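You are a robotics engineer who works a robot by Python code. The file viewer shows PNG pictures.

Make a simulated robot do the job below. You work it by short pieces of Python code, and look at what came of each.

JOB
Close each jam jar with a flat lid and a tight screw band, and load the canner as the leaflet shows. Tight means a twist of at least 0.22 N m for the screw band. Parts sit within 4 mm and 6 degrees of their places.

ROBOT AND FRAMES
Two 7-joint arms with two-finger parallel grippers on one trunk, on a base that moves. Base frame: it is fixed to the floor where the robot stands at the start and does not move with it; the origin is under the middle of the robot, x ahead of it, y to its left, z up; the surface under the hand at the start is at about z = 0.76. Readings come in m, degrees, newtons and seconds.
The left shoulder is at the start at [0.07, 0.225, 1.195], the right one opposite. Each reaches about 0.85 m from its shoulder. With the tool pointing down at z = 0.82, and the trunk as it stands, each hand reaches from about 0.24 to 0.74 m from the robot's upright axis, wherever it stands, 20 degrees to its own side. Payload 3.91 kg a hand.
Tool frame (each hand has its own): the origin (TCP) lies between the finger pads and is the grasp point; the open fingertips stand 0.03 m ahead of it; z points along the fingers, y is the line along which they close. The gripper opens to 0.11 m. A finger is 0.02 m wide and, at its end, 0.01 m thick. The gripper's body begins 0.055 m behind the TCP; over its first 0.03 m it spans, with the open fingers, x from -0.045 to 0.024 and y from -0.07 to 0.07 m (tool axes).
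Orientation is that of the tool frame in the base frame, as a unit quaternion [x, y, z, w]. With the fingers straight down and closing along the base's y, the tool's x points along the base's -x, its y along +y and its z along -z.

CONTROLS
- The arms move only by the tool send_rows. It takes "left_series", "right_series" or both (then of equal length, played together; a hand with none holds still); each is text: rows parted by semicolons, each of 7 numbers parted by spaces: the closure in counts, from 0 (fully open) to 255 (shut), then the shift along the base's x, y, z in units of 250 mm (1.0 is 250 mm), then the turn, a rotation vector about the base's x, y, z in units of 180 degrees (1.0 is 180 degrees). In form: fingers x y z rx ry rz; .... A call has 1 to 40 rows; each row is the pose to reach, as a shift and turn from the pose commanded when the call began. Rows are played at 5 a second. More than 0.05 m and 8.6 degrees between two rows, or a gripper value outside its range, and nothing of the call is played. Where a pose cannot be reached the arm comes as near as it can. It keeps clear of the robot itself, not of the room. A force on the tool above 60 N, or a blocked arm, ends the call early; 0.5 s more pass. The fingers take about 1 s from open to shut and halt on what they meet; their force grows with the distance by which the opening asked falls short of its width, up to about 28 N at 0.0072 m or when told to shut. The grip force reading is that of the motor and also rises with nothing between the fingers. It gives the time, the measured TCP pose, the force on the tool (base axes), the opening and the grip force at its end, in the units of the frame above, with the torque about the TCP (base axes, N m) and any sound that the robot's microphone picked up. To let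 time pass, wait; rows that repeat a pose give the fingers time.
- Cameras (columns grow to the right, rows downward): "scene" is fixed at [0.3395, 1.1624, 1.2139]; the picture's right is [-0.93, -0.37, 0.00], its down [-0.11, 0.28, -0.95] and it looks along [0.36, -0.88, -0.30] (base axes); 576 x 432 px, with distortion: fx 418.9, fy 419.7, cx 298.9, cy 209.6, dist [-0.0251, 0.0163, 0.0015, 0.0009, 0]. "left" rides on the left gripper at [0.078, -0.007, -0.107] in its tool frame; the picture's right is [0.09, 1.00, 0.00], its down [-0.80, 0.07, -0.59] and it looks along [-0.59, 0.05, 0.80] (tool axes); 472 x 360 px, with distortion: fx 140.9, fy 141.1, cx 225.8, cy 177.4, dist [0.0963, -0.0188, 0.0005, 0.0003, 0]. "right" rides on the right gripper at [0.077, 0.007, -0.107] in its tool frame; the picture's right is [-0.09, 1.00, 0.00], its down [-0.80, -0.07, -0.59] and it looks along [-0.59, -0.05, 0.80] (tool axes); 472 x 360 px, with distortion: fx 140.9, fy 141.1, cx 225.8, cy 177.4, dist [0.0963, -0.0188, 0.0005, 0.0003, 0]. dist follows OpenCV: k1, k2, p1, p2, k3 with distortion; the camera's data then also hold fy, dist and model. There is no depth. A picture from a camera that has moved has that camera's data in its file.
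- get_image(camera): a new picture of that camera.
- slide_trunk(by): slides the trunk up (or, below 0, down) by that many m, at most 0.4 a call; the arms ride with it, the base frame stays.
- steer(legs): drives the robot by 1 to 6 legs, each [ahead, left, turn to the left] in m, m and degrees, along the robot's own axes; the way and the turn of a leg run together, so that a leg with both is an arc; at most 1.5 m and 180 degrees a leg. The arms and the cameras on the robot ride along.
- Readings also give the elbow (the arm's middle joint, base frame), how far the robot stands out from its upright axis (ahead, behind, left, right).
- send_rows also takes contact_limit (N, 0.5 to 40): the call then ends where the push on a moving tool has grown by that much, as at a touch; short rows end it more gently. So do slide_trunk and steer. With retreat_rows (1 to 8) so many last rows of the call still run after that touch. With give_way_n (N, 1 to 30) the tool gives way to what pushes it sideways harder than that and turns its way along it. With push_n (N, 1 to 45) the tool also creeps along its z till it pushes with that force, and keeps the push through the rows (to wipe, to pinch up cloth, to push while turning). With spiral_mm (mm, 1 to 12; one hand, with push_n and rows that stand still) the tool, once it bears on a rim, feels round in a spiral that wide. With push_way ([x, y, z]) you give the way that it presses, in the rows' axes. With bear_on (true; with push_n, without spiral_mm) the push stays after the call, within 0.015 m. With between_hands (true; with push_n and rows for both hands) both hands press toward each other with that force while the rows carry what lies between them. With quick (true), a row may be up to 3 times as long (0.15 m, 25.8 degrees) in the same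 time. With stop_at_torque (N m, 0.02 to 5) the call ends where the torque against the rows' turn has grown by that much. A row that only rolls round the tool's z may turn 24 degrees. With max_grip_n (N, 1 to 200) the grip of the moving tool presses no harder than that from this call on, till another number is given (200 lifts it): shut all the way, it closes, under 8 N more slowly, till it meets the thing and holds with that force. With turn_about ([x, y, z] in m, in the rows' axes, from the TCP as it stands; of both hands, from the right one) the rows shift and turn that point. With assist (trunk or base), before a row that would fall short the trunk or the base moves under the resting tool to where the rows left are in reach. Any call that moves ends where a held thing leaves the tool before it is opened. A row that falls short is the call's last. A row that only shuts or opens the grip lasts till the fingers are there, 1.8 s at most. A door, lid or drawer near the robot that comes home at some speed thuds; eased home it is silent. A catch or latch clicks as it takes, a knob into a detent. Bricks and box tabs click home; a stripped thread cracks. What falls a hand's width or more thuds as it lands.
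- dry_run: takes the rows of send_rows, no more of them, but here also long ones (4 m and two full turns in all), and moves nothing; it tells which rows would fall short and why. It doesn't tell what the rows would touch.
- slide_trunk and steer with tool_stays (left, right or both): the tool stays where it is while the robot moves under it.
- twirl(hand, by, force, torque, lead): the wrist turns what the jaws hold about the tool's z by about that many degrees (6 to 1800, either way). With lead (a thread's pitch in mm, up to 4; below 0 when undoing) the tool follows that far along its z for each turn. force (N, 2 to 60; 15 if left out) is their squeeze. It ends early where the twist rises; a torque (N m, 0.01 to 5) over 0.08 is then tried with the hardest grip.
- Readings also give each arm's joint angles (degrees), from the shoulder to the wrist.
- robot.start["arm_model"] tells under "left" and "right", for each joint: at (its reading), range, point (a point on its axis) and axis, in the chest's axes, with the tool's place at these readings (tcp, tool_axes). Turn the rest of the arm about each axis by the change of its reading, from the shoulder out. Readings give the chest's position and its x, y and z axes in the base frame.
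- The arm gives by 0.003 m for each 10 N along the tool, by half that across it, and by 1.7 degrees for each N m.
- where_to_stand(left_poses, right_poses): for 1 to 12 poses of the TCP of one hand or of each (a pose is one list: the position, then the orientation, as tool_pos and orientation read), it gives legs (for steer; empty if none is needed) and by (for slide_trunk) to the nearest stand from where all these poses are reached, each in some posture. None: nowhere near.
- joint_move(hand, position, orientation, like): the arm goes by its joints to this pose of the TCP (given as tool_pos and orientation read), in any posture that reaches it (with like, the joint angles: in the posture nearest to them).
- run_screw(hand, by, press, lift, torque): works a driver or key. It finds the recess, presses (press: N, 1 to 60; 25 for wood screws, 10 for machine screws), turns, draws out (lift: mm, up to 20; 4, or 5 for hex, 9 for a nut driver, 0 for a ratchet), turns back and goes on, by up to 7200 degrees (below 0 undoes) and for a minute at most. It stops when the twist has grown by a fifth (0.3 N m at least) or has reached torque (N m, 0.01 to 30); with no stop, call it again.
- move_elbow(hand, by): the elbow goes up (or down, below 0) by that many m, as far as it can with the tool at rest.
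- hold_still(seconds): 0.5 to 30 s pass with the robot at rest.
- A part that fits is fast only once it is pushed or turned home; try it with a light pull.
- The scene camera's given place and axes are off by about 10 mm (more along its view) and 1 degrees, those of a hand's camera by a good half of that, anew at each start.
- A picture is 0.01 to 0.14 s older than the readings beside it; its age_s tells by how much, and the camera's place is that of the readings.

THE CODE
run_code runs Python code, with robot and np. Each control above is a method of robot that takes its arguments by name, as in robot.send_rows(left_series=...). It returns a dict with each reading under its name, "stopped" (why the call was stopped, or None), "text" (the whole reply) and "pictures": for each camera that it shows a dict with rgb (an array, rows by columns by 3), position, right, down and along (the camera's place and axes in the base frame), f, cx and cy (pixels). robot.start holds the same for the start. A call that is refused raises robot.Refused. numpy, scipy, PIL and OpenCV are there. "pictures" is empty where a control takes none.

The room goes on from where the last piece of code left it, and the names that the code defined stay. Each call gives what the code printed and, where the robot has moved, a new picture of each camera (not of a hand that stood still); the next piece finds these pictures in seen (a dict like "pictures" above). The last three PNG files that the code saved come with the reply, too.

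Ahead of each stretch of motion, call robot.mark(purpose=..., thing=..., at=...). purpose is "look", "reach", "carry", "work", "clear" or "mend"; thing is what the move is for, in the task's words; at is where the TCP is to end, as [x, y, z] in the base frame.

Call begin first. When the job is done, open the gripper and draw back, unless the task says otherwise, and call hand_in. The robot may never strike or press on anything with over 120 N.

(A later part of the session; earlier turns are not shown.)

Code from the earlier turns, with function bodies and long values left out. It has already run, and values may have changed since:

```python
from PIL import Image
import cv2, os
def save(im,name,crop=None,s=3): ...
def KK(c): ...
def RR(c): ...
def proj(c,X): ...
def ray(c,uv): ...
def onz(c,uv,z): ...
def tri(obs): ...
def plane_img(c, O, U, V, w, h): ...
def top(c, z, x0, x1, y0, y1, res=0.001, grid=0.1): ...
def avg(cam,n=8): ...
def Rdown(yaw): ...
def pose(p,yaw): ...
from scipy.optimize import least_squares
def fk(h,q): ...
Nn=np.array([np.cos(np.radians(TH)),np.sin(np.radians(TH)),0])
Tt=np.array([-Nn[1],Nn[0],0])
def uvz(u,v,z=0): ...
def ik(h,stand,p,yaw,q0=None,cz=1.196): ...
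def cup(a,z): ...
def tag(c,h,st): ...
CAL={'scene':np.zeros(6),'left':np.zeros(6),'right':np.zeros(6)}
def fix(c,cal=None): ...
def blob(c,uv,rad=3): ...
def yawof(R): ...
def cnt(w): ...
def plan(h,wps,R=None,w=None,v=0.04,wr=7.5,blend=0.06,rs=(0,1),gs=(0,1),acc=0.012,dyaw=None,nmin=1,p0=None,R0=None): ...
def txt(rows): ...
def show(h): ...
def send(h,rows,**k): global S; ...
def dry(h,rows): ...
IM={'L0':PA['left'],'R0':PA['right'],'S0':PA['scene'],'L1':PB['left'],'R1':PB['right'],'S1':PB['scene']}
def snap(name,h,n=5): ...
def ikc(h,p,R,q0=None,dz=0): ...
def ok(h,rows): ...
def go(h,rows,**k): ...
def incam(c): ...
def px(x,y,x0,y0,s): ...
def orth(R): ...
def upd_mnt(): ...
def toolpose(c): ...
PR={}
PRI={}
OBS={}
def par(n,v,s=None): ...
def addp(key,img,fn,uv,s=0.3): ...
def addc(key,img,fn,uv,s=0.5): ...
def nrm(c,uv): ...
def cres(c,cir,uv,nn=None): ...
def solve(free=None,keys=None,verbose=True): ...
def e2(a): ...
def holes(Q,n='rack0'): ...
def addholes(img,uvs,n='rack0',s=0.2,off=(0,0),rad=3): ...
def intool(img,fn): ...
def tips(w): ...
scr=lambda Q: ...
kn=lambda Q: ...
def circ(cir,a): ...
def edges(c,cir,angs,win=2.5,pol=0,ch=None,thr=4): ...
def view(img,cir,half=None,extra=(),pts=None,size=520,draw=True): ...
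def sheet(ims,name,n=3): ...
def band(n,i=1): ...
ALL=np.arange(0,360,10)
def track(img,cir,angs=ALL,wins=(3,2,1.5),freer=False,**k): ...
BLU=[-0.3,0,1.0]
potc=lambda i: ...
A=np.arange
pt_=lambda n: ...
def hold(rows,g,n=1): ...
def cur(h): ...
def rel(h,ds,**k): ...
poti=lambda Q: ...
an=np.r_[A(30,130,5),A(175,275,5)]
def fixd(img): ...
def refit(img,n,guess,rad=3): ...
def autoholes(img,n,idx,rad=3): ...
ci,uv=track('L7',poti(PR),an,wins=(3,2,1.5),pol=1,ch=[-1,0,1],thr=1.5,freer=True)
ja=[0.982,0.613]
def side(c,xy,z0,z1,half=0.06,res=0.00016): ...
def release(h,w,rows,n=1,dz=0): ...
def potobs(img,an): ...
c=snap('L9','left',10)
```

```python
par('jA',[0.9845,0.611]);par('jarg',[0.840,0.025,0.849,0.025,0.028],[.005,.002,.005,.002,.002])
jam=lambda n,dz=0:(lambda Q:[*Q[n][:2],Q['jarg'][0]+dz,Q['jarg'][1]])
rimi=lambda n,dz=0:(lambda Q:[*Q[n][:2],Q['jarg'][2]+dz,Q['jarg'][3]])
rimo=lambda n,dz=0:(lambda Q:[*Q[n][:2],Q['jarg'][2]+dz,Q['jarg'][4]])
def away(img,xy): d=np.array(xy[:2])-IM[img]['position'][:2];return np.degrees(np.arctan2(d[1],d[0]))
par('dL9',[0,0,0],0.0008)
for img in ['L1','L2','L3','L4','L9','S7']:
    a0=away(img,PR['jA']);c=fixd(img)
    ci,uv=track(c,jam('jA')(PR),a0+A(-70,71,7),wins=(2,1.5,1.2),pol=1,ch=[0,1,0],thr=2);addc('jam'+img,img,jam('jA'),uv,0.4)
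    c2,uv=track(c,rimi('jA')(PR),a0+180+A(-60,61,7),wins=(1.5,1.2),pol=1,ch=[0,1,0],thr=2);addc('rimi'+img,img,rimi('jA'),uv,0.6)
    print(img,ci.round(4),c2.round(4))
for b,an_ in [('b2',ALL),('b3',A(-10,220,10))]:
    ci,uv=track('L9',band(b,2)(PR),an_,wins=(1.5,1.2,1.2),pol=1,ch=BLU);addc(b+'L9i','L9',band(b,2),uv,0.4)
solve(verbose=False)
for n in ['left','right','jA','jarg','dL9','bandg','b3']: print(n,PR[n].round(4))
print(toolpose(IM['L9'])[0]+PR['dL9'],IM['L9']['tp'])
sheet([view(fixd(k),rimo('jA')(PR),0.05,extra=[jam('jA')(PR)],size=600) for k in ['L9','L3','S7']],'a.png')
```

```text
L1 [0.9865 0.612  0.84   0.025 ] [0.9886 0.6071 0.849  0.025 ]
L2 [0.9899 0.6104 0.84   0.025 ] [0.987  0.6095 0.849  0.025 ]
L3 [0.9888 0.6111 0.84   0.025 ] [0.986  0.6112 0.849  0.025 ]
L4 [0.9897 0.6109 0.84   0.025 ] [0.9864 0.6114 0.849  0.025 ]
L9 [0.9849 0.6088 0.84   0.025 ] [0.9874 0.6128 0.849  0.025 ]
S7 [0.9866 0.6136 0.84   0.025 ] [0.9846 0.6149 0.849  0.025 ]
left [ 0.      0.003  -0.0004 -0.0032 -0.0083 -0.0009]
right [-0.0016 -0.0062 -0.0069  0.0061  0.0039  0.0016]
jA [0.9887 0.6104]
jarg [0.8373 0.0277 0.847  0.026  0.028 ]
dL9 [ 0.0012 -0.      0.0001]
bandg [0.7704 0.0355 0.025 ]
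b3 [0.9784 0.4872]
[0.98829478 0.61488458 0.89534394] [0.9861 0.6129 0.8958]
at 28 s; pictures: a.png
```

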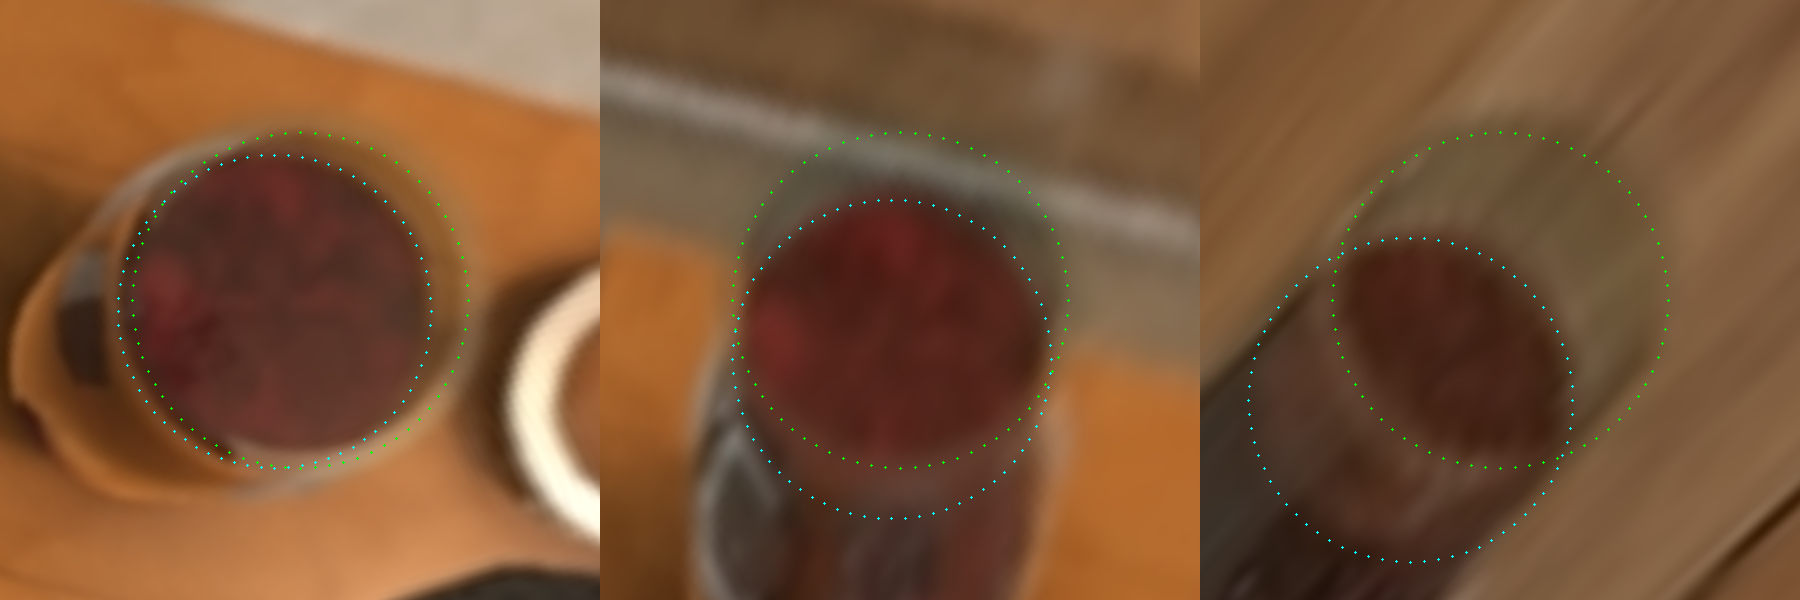

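```python
for k in list(OBS):
    if k.startswith(('jam','rimi')): del OBS[k]
solve([n for n in PR if n not in('jA','jarg')],verbose=False);print(PR['dL9'])
robot.mark(purpose='reach',thing='jam jar',at=[0.988,0.6114,0.845])
rows=plan('left',[[0.9875,0.6114,0.88],[0.9875,0.6114,0.845]],Rdown(-70),w=0.085,v=0.015,acc=0.007,blend=0.01)
go('left',hold(rows,255))
c=snap('L10','left',10);snap('S10','scene',10);save(c,'a.png',(130,60,330,220),6)
sheet([side(fixd('S7'),[0.988,0.6114],0.735,0.90,res=0.0002),side(fixd('S10'),[0.988,0.6114],0.735,0.90,res=0.0002)],'b.png')
```

```text
[ 0.00101982 -0.00007745  0.00000044]
6 rows: every row is in reach
left t 30.3 p [0.9888 0.6117 0.8455] yaw -70.0 z [-0.    -0.001 -1.   ] w 0.0691 g 27.3 F [1.2, 0.6, 1.7] T [-0.08, 0.07, 0.04] 
   q [72.5, 36.6, -132.0, 16.3, -52.4, 42.2, 33.0] elb [0.7225, 0.4834, 1.2071] chest [0.3441, 0.1685, 1.296] stop None
   >> left joints allow a turn about the tool's z of: [220.0, -140.0]
at 30 s; pictures: scene, left, a.png, b.png
```

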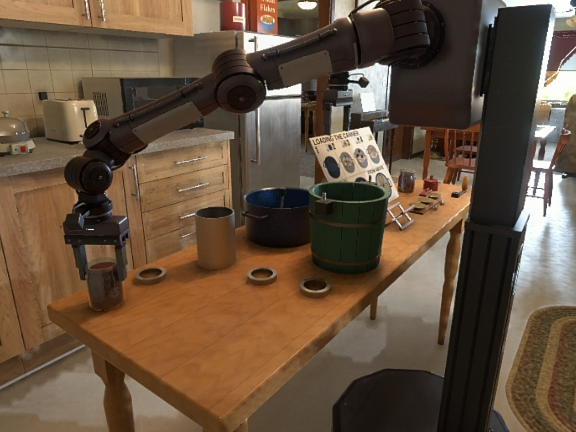

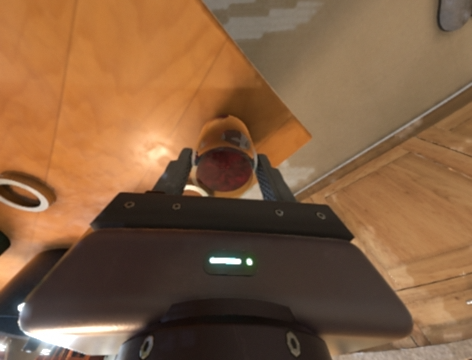

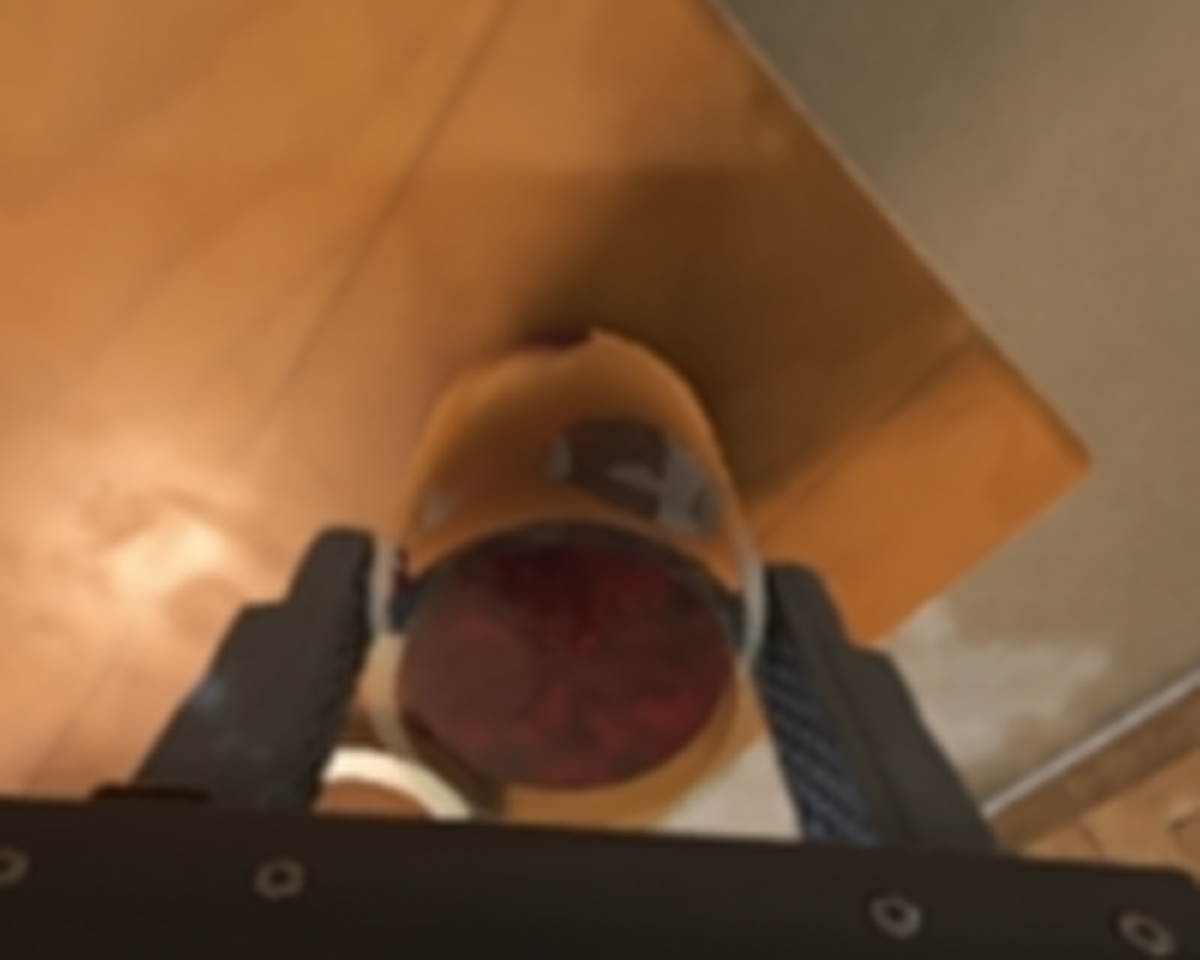

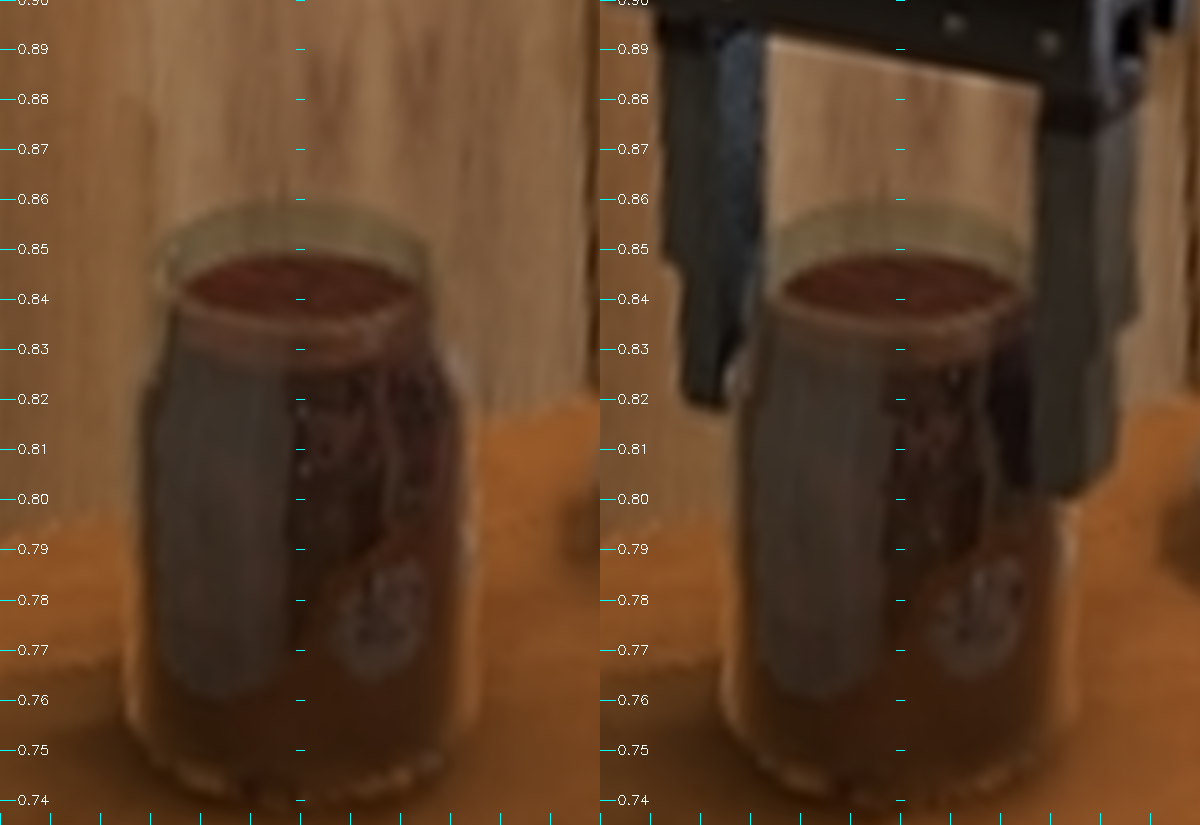

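```python
def cups(n='rack5'):
    x,y,z,a=PR[n];return [np.array([x,y])+PR['rackg'][0]*e2(a+i*2*np.pi/3) for i in range(3)]
cB,cL,cR=cups();print(cB,cL,cR)
o=(cL-PR['rack5'][:2])/0.0521
robot.mark(purpose='carry',thing='jam jar',at=[*map(float,cL),0.8535])
go('left',plan('left',[[0.985,0.607,1.005],[*(cL+0.005*o),1.005],[*(cL+0.005*o),0.92],[*cL,0.878]],Rdown(-74),v=0.03,acc=0.007,blend=[0.08,0.04,0.02],rs=(0.2,0.8)))
c=snap('L11','left',10);snap('S11','scene');snap('R11','right',10);save(c,'a.png',(130,60,330,220),6);save(IM['R11'],'b.png',(260,50,440,200),6)
```

```text
[0.85377506 0.09680723] [0.78910875 0.15959484] [0.76706624 0.07219836]
28 rows: every row is in reach
left t 36.4 p [0.7843 0.1564 0.8784] yaw -74.0 z [-0.001 -0.001 -1.   ] w 0.0691 g 28.1 F [0.8, 0.2, -3.7] T [-0.01, 0.01, 0.01] 
   q [88.0, 22.9, -117.2, 95.9, -62.2, -4.8, 100.9] elb [0.7542, 0.4067, 1.2779] chest [0.3449, 0.1676, 1.2982] stop None
   >> left joints allow a turn about the tool's z of: [290.0, -80.0]
at 36 s; pictures: scene, left, a.png, b.png
```

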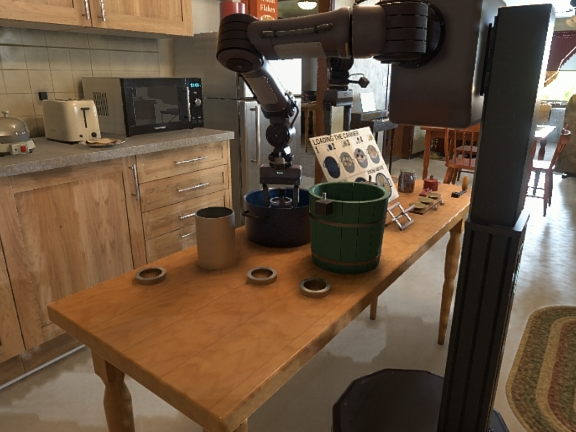

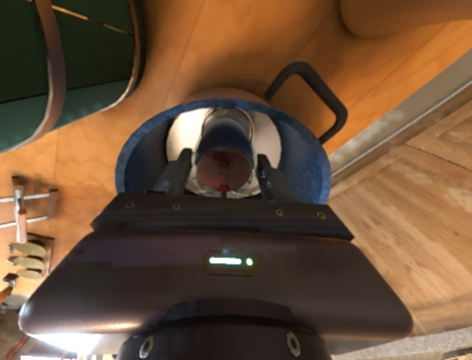

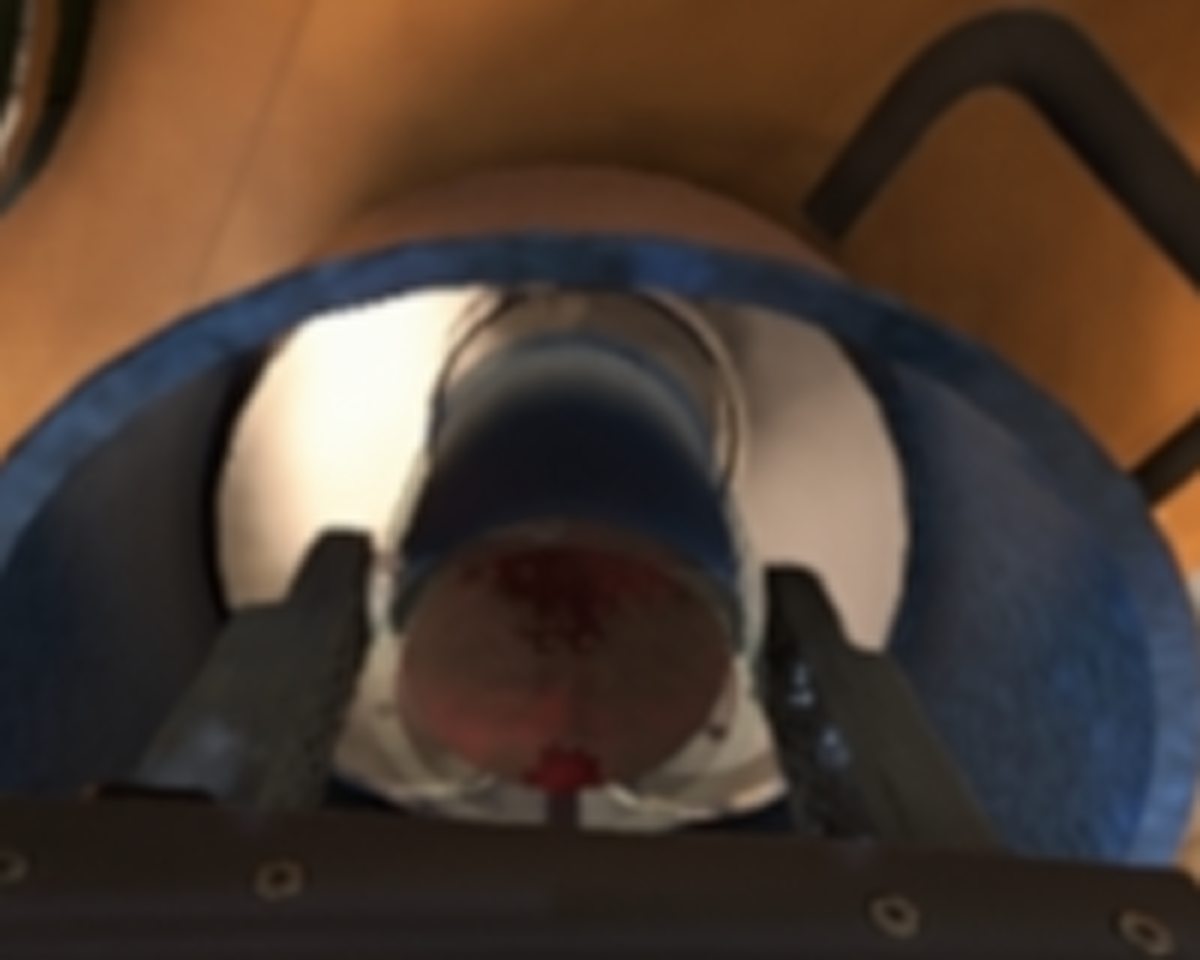

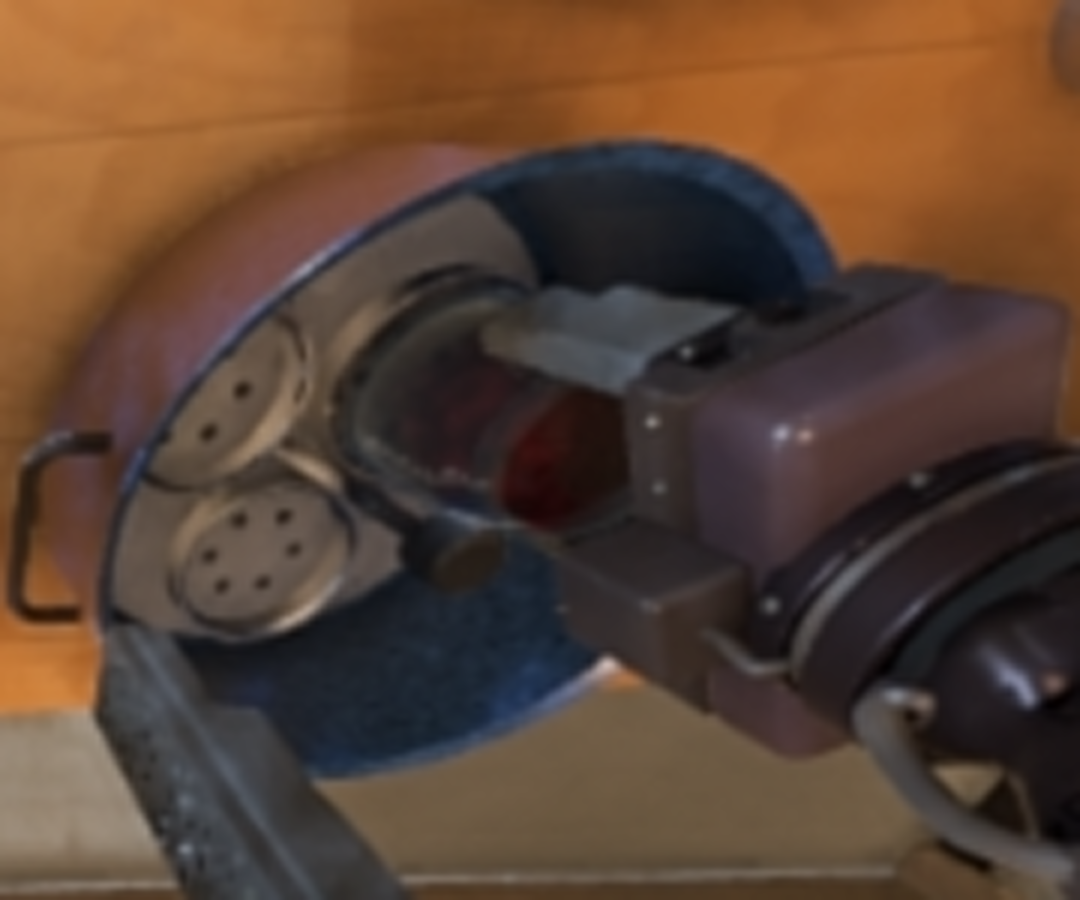

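```python
def locate(img,an,yaw0=None):
    par('d'+img,[0,0,0],0.0008);potobs(img,an);solve(['d'+img],['poto'+img]);p,R=toolpose(IM[img]);print('tcp',(p+PR['d'+img]).round(4),IM[img]['tp']);return p+PR['d'+img],R
p,R=locate('L11',A(30,190,5))
jb=p+R@[0,0,0.0895]
sheet([view(fixd('L11'),[*cL,0.7785,0.040],0.06,extra=[[*jb,0.032],[jb[0],jb[1],jb[2]+.005,0.035]],size=600),view(fixd('R11'),[*cL,0.7785,0.040],0.08,extra=[[jb[0],jb[1],jb[2]+.005,0.035],[jb[0],jb[1],jb[2]+.093,0.028]],size=600),view(fixd('R11'),[jb[0],jb[1],jb[2]+.093,0.025],0.05,size=600)],'a.png')
```

```text
dL11 [ 0.017  -0.0001 -0.0423] +- [7.  0.8 9. ]
{'potoL11': 2.34}
tcp [0.8022 0.1563 0.836 ] [0.7833 0.1565 0.8785]
at 36 s; pictures: a.png
```

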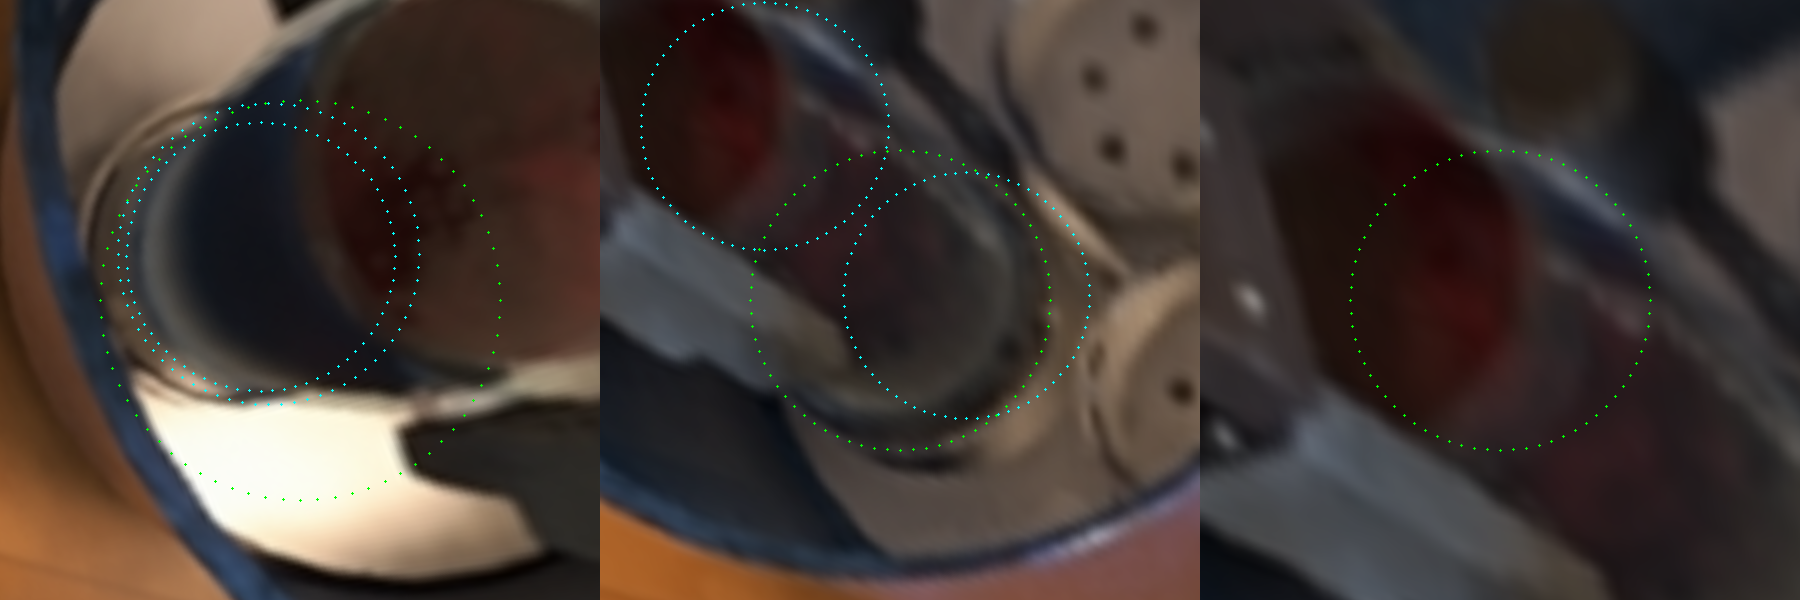

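```python
import inspect
def solve(free=None,keys=None,verbose=True):
    free=list(PR) if free is None else free;keys=list(OBS) if keys is None else keys
    ix=np.cumsum([0]+[len(PR[n]) for n in free]);NN={k:nrm(IM[OBS[k][1]],OBS[k][3]) for k in keys if OBS[k][0]=='c'}
    def res(x,det=False):
        Q=dict(PR)
        for i,n in enumerate(free): Q[n]=x[ix[i]:ix[i+1]]
        C={};out={}
        for k in keys:
            t,img,fn,uv,s=OBS[k]
            if img not in C:
                C[img]=fix(IM[img],Q)
                if 'd'+img in Q: C[img]['position']=C[img]['position']+Q['d'+img]
            out[k]=((proj(C[img],fn(Q))-uv).ravel() if t=='p' else cres(C[img],fn(Q),uv,NN[k]))/s
        if det: return out
        r=np.concatenate(list(out.values()));r=r*np.sqrt(2/(1+np.sqrt(1+(r/1.5)**2)))
        return np.concatenate([r]+[(Q[n]-PRI[n][0])/PRI[n][1] for n in free])
    x0=np.concatenate([PR[n] for n in free]);so=least_squares(res,x0,x_scale=0.01,max_nfev=30)
    sd=np.sqrt(np.diag(np.linalg.pinv(so.jac.T@so.jac)))
    for i,n in enumerate(free):
        PR[n]=so.x[ix[i]:ix[i+1]]
        if verbose: print(n,PR[n].round(4),'+-',(sd[ix[i]:ix[i+1]]*1000).round(1))
    for h in CAL: CAL[h]=PR[h]
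    if verbose: print({k:round(float(np.sqrt((v**2).mean())*OBS[k][4]),2) for k,v in res(so.x,True).items()})
uvb=OBS['potoL11'][3];del OBS['potoL11'];PR['dL11']=(IM['L11']['tp']-toolpose(IM['L11'])[0])/2
p,R=toolpose(IM['L11']);p=p+PR['dL11'];jb=p+R@[0,0,0.0895]
sheet([view(fixd('L11'),[*cL,0.7785,0.040],0.06,extra=[[*jb,0.032],[jb[0],jb[1],jb[2]+.005,0.035]],size=600),view(fixd('R11'),[*cL,0.7785,0.040],0.08,extra=[[jb[0],jb[1],jb[2]+.005,0.035],[jb[0],jb[1],jb[2]+.091,0.028]],size=600),view(fixd('L11'),potc(4)(PR),pts=uvb,size=600)],'a.png')
```

```text
at 36 s; pictures: a.png
```

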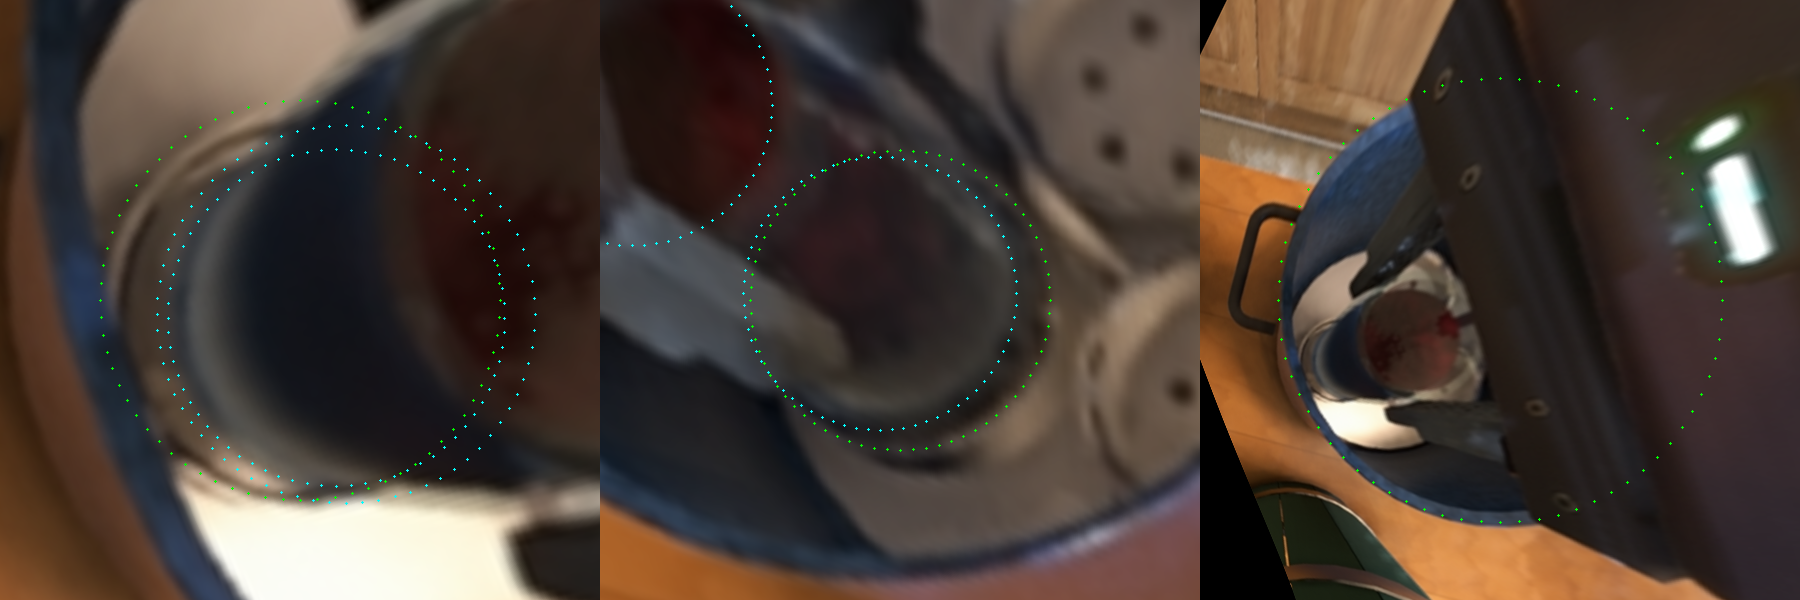

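```python
print(uvb, len(edges(fixd('L11'),potc(4)(PR),A(30,190,5),3,pol=1,ch=[1,0,-.5],thr=2)))
send('left',rel('left',[[0.0048,0.0036,-0.005],[0.0048,0.0036,-0.031]],v=0.003,acc=0.003,blend=0.002),contact_limit=4)
c=snap('L12','left',10);snap('R12','right',10)
p,R=toolpose(IM['L12']);jb=p+R@[0,0,0.0895]
sheet([view(fixd('L12'),[*cL,0.7785,0.040],0.06,extra=[[*jb,0.032]],size=600),view(fixd('R12'),[*cL,0.7785,0.040],0.08,size=600)],'a.png')
```

```text
[[ 33.96976041 186.47365344]
 [ 38.48084733 181.04428567]
 [ 38.08529251 177.25626777]] 23
left t 39.3 p [0.7915 0.1616 0.8532] yaw -74.0 z [-0.002  0.001 -1.   ] w 0.0691 g 28.1 F [0.5, -0.2, -4.3] T [-0.04, -0.03, 0.0] 
   q [84.9, 22.3, -118.3, 92.0, -59.8, -5.9, 98.0] elb [0.7532, 0.4079, 1.2626] chest [0.3451, 0.1676, 1.2981] stop stopped in row 12 (left hand): the force on the tool changed by as much as was asked; the commanded pose now lies on the row's line, as far along as the tool got
   >> left joints allow a turn about the tool's z of: [280.0, -80.0]
   >> stopped in row 12 (left hand): the force on the tool changed by as much as was asked; the commanded pose now lies on the row's line, as far along as the tool got
at 39 s; pictures: scene, left, a.png
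```

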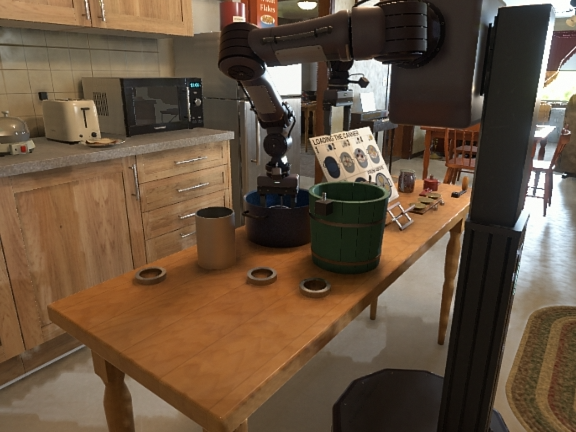

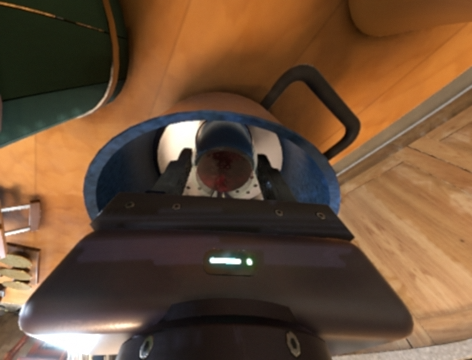

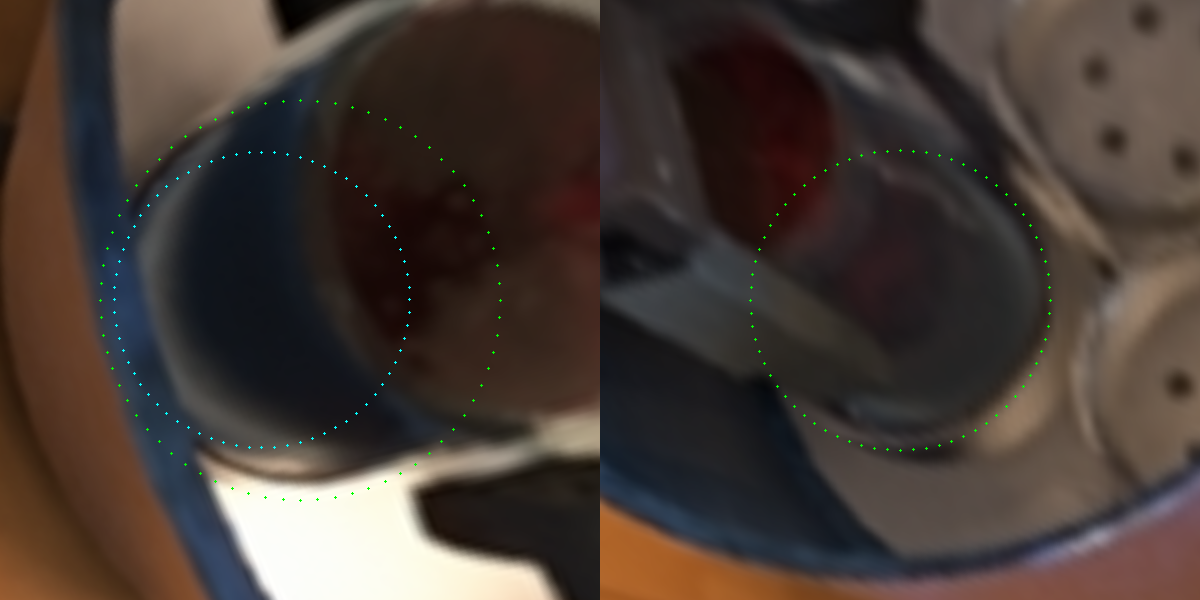

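```python
def track(img,cir,angs=ALL,wins=(3,2,1.5),freer=False,**k):
    c=fixd(img) if isinstance(img,str) else img;cir=np.array(cir,float)
    for w in wins:
        uv=edges(c,cir,angs,w,**k);nn=nrm(c,uv);c0=cir.copy()
        g=lambda x:c0+np.array([x[0],x[1],0,x[2]])*.001
        f=lambda x:np.r_[(lambda r:r/np.sqrt(1+(r/0.7)**2)**.5)(cres(c,g(x),uv,nn)),x[2]*(0.1 if freer else 20),x[:2]*0.1]
        cir=g(least_squares(f,np.zeros(3),method='lm').x)
    r=cres(c,cir,uv,nn);return cir,uv[np.abs(r)<0.8]
for k in ['L11','L12']: locate(k,np.r_[A(35,55,4),A(66,88,4),A(98,190,4)])
anR=np.r_[A(110,160,4),A(-10,20,4)]
for k in ['R6','R9','R11','R12']:
    par('rk'+k,PR['rack5'],[.05,.05,.0002,.5]);par('d'+k,[0,0,0],0.0008);autoholes(k,'rk'+k,np.r_[0:6,14,15],rad=2.5) if 0 else None
    c=fixd(k);Hs=holes(PR,'rack5');uv=proj(c,Hs);g=c['rgb'].mean(2)
    idx=list(range(6))+[i for i in range(12,18) if Hs[i,1]>0.08 and 1][:2]
    autoholes(k,'rk'+k,np.array(idx),rad=2.5);potobs(k,anR)
    ci,uv=track(k,band('b2',2)(PR),A(-90,40,10),wins=(1.5,1.2,1.2),pol=1,ch=BLU);addc('b2'+k,k,band('b2',2),uv,0.3)
    solve(['rk'+k,'d'+k],['holes'+k,'poto'+k,'b2'+k])
```

```text
dL11 [ 0.001   0.0015 -0.0001] +- [0.1 0.1 0.2]
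{'potoL11': 0.2}
tcp [0.7863 0.1579 0.8782] [0.7833 0.1565 0.8785]
dL12 [ 0.0012  0.0008 -0.0006] +- [0.1 0.1 0.1]
{'potoL12': 0.16}
tcp [0.7926 0.1627 0.8522] [0.7915 0.1613 0.8536]
R6 [ 0  1  2  3  4  5 13 14] [4.4 4.6 4.4 4.6 4.6 4.5 4.  4.2]
rkR6 [ 0.8037  0.1065  0.764  -0.248 ] +- [0.3 0.4 0.2 4.1]
dR6 [0.     0.0008 0.0012] +- [0.3 0.5 0.5]
{'holesR6': 0.12, 'potoR6': 0.16, 'b2R6': 0.08}
R9 [ 0  1  2  3  4  5 13 14] [2.5 2.6 2.7 2.9 2.7 2.3 1.7 1.8]
rkR9 [ 0.8022  0.109   0.764  -0.2427] +- [0.3 0.4 0.2 4.2]
dR9 [ 0.0008 -0.0002  0.0009] +- [0.3 0.5 0.5]
{'holesR9': 0.13, 'potoR9': 0.23, 'b2R9': 0.14}
R11 [ 0  1  2  3  4  5 13 14] [3.  2.9 2.9 3.1 3.  2.7 2.2 1.6]
rkR11 [ 0.8022  0.1085  0.764  -0.2492] +- [0.3 0.4 0.2 4. ]
dR11 [0.0003 0.0004 0.0008] +- [0.3 0.5 0.5]
{'holesR11': 0.11, 'potoR11': 0.37, 'b2R11': 0.14}
R12 [ 0  1  2  3  4  5 13 14] [2.4 2.6 1.9 2.3 2.7 2.4 0.8 1.6]
rkR12 [ 0.8042  0.1086  0.764  -0.259 ] +- [0.3 0.4 0.2 4.2]
dR12 [0.0005 0.0005 0.0007] +- [0.3 0.5 0.5]
{'holesR12': 0.11, 'potoR12': 0.27, 'b2R12': 0.1}
at 39 s; pictures: none, as the robot has not moved
```

```python
Image.fromarray(np.hstack([top(fixd(k),0.845,0.4,0.8,-0.7,-0.35,0.0005,0.05) for k in ['R0','R12']])).save('a.png')
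Image.fromarray(np.hstack([top(fixd(k),0.785,0.3,0.56,-0.52,-0.2,0.0004,0.05) for k in ['R0','R12']])).save('b.png')
save(IM['L11'],'c.png',(0,160,100,320),7)
```

```text
at 39 s; pictures: a.png, b.png, c.png
```

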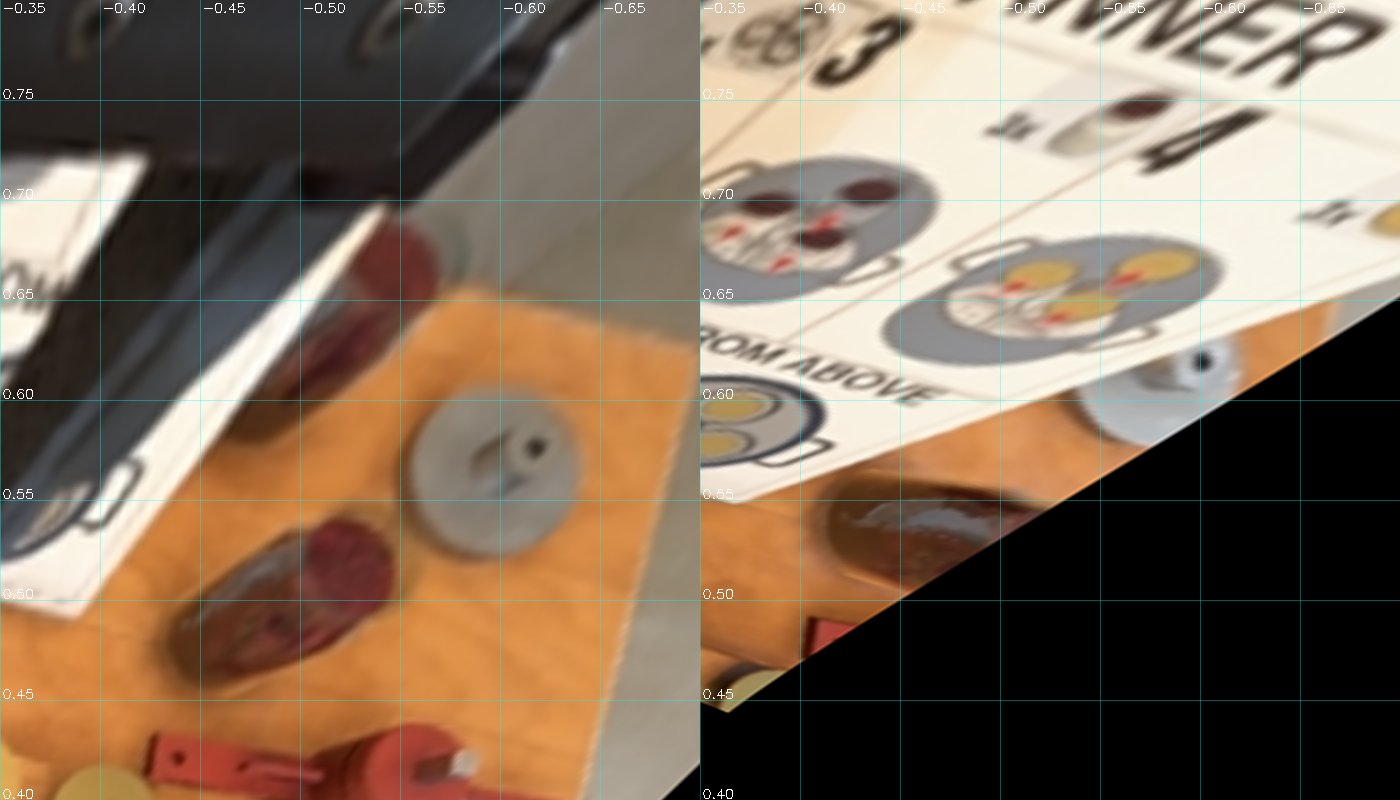

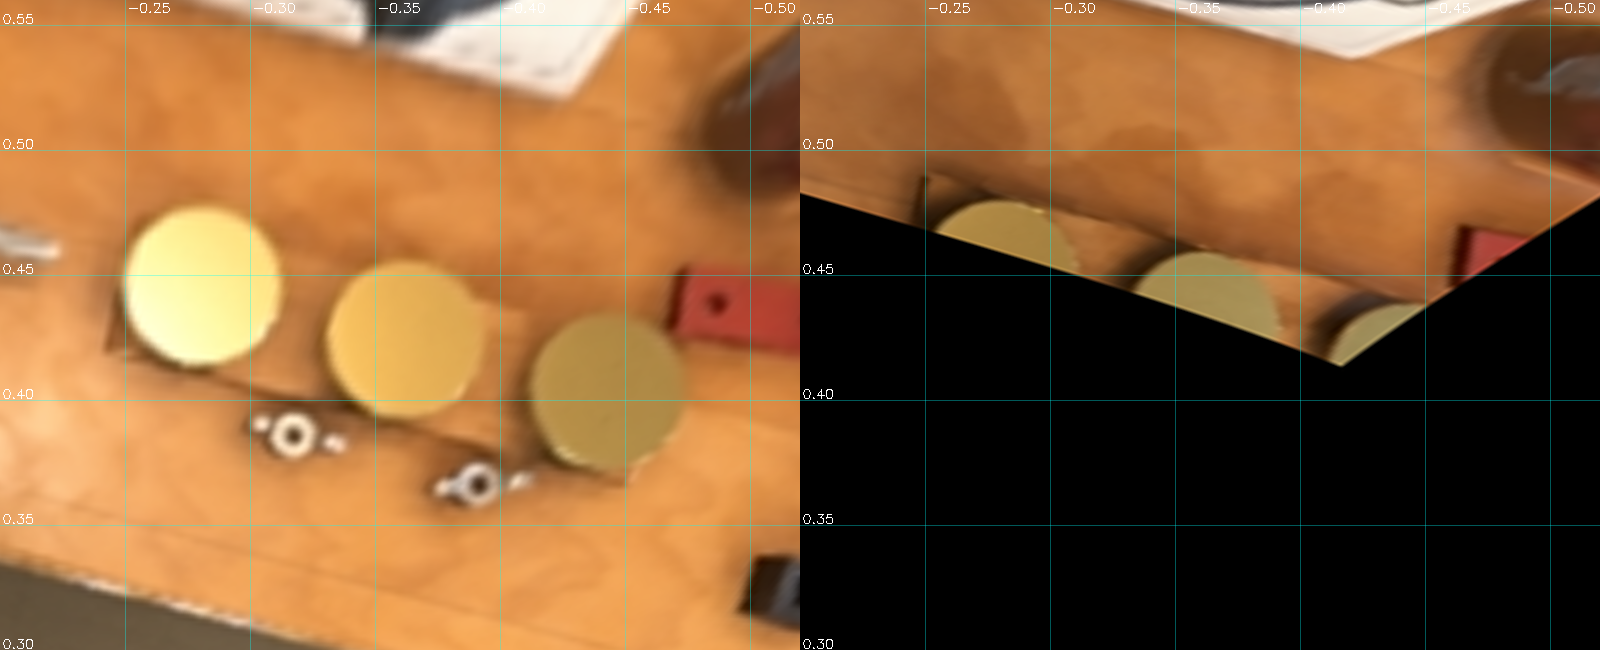

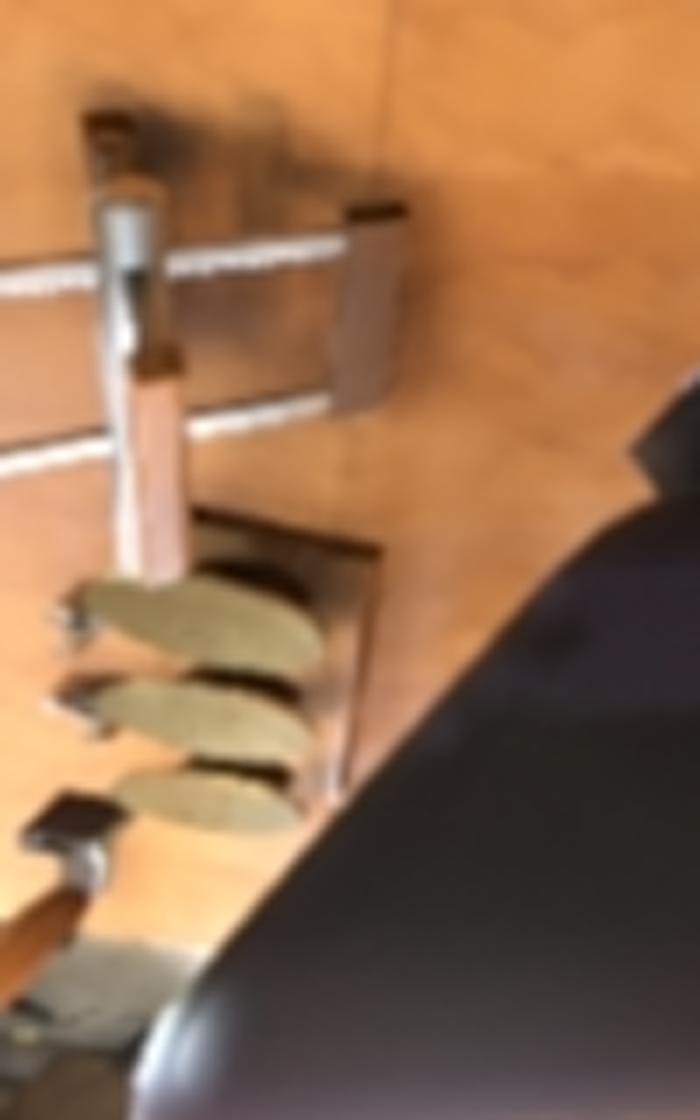

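```python
lBL,lBR,lTL=PR['lfBL'].copy(),PR['lfBR'].copy(),PR['lfTL'].copy();lTR=lTL+lBR-lBL
up=lTL-lBL;bk=up*np.array([1,1,-1])
LEAF=np.array([lBL+(lBR-lBL)*s+up*t for s in np.linspace(0,1,60) for t in np.linspace(0,1,45)]+[lTL+(lBR-lBL)*s+bk*t for s in np.linspace(0,1,60) for t in np.linspace(0,1,45)])
tubc=np.array([0.585,0.21])
TUB=np.vstack([circ([*tubc,z,0.087+0.013*(z-0.756)/0.184],np.radians(A(0,360,4))) for z in np.linspace(0.756,0.94,20)]+[[[*(tubc+sg*Tt[:2]*a+Nn[:2]*b),z] for sg in(1,-1) for a in (0.11,0.128) for b in(-.017,0,.017) for z in(0.905,0.92,0.938)]]+[[[*(tubc+sg*Tt[:2]*0.115),0.962] for sg in(1,-1)]])
def segd(X,a,b):
    d=b-a;t=np.clip((X-a)@d/(d@d),0,1);return np.linalg.norm(X-a-t[:,None]*d,axis=1).min()
BOX=[([-0.024,-0.062,-0.11],[0.024,0.062,-0.055]),([-0.046,-0.025,-0.095],[-0.02,0.025,-0.058]),([0.02,-0.025,-0.135],[0.102,0.025,-0.09]),([-0.01,-0.058,-0.055],[0.01,0.058,0.03])]
def handd(X,p,R):
    Y=(X-p)@R.as_matrix();return min(np.linalg.norm(np.maximum(np.maximum(np.array(a)-Y,Y-np.array(b)),0),axis=1).min() for a,b in BOX)
def clear(h,p,R,X,q0=None,dz=0):
    e,q,pts=ikc(h,p,R,q0,dz);p=np.array(p)
    return e,q,dict(hand=handd(X,p,R),flange=segd(X,p-R.apply([0,0,.11]),pts[6])-0.042,j6=segd(X,pts[5],pts[4])-0.05,fore=segd(X,pts[3],pts[4])-0.05),pts
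print(lTR)
for p,y in [([.672,-.55,.845],76),([.672,-.55,.90],76),([.672,-.55,.96],76),([.60,-.54,.96],76),([.519,-.528,.845],76),([.519,-.528,.97],76),([.53,-.4,.97],70),([.56,-.3,.97],60),([.6,-.15,.97],60),([.66,-.03,.99],50),([.767,.072,.99],46),([.767,.072,.853],46),([.854,.097,.853],166),([.854,.097,.853],-14),([.854,.097,.853],20),([.79,.16,.88],106)]:
    e,q,d,pts=clear('right',p,Rdown(y),np.vstack([LEAF,TUB]));print(p,y,round(e,1),q.round(0),{k:round(float(v),3) for k,v in d.items()},pts[4].round(3))
save(IM['S10'],'a.png',(30,20,330,320),4);save(IM['S4'],'b.png',(110,20,410,320),4)
```

```text
[ 0.68107142 -0.48151706  1.02122104]
[0.672, -0.55, 0.845] 76 0.0 [  71.   43. -130.   18.  -52.   42.   -4.] {'hand': 0.026, 'flange': 0.028, 'j6': 0.011, 'fore': 0.023} [ 0.687 -0.503  1.091]
[0.672, -0.55, 0.9] 76 0.0 [  82.   52. -125.   31.  -62.   31.  -10.] {'hand': 0.022, 'flange': 0.027, 'j6': 0.048, 'fore': 0.088} [ 0.688 -0.515  1.154]
[0.672, -0.55, 0.96] 76 0.0 [  93.   56. -125.   38.  -70.   26.  -13.] {'hand': 0.023, 'flange': 0.043, 'j6': 0.096, 'fore': 0.15} [ 0.687 -0.521  1.217]
[0.6, -0.54, 0.96] 76 0.0 [ 104.   75. -127.   61.  -71.   14.  -11.] {'hand': 0.045, 'flange': 0.069, 'j6': 0.113, 'fore': 0.168} [ 0.608 -0.524  1.223]
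[0.519, -0.528, 0.845] 76 0.0 [  88.   81. -131.   67.  -50.   14.   -7.] {'hand': 0.06, 'flange': 0.084, 'j6': 0.108, 'fore': 0.13} [ 0.526 -0.511  1.108]
[0.519, -0.528, 0.97] 76 0.0 [ 109.   93. -120.   75.  -80.    1.  -17.] {'hand': 0.083, 'flange': 0.135, 'j6': 0.168, 'fore': 0.221} [ 0.52  -0.526  1.235]
[0.53, -0.4, 0.97] 70 0.0 [ 106.  101. -115.  106.  -82.   -6.   12.] {'hand': 0.053, 'flange': 0.132, 'j6': 0.167, 'fore': 0.22} [ 0.529 -0.407  1.235]
[0.56, -0.3, 0.97] 60 0.0 [ 112.   94. -124.  121.  -81.   -8.   44.] {'hand': 0.05, 'flange': 0.129, 'j6': 0.165, 'fore': 0.216} [ 0.562 -0.31   1.234]
[0.6, -0.15, 0.97] 60 0.0 [ 108.   64. -125.  132.  -71.   -7.   81.] {'hand': 0.05, 'flange': 0.129, 'j6': 0.165, 'fore': 0.214} [ 0.607 -0.155  1.235]
[0.66, -0.03, 0.99] 50 0.0 [ 111.   32. -122.  124.  -63.    4.  115.] {'hand': 0.038, 'flange': 0.116, 'j6': 0.16, 'fore': 0.224} [ 0.655 -0.029  1.255]
[0.767, 0.072, 0.99] 46 0.0 [ 104.    8. -115.   94.  -66.   12.  117.] {'hand': 0.073, 'flange': 0.126, 'j6': 0.167, 'fore': 0.229} [0.752 0.077 1.253]
[0.767, 0.072, 0.853] 46 0.0 [  87.    3. -122.   80.  -58.    2.  110.] {'hand': 0.05, 'flange': 0.088, 'j6': 0.099, 'fore': 0.122} [0.765 0.073 1.118]
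[0.854, 0.097, 0.853] 166 0.0 [  79.  -11. -117.   46.  -65.    9.  -27.] {'hand': 0.12, 'flange': 0.14, 'j6': 0.135, 'fore': 0.134} [0.845 0.105 1.117]
[0.854, 0.097, 0.853] -14 0.0 [  78.  -10. -115.   45.  -66.    8.  151.] {'hand': 0.087, 'flange': 0.14, 'j6': 0.134, 'fore': 0.132} [0.847 0.104 1.117]
[0.854, 0.097, 0.853] 20 0.0 [  79.  -11. -118.   46.  -64.   10.  119.] {'hand': 0.104, 'flange': 0.14, 'j6': 0.134, 'fore': 0.134} [0.844 0.105 1.117]
[0.79, 0.16, 0.88] 106 0.0 [  78.   -9. -106.   62.  -72.   -4.   44.] {'hand': 0.046, 'flange': 0.08, 'j6': 0.121, 'fore': 0.167} [0.794 0.158 1.145]
at 39 s; pictures: a.png, b.png
```

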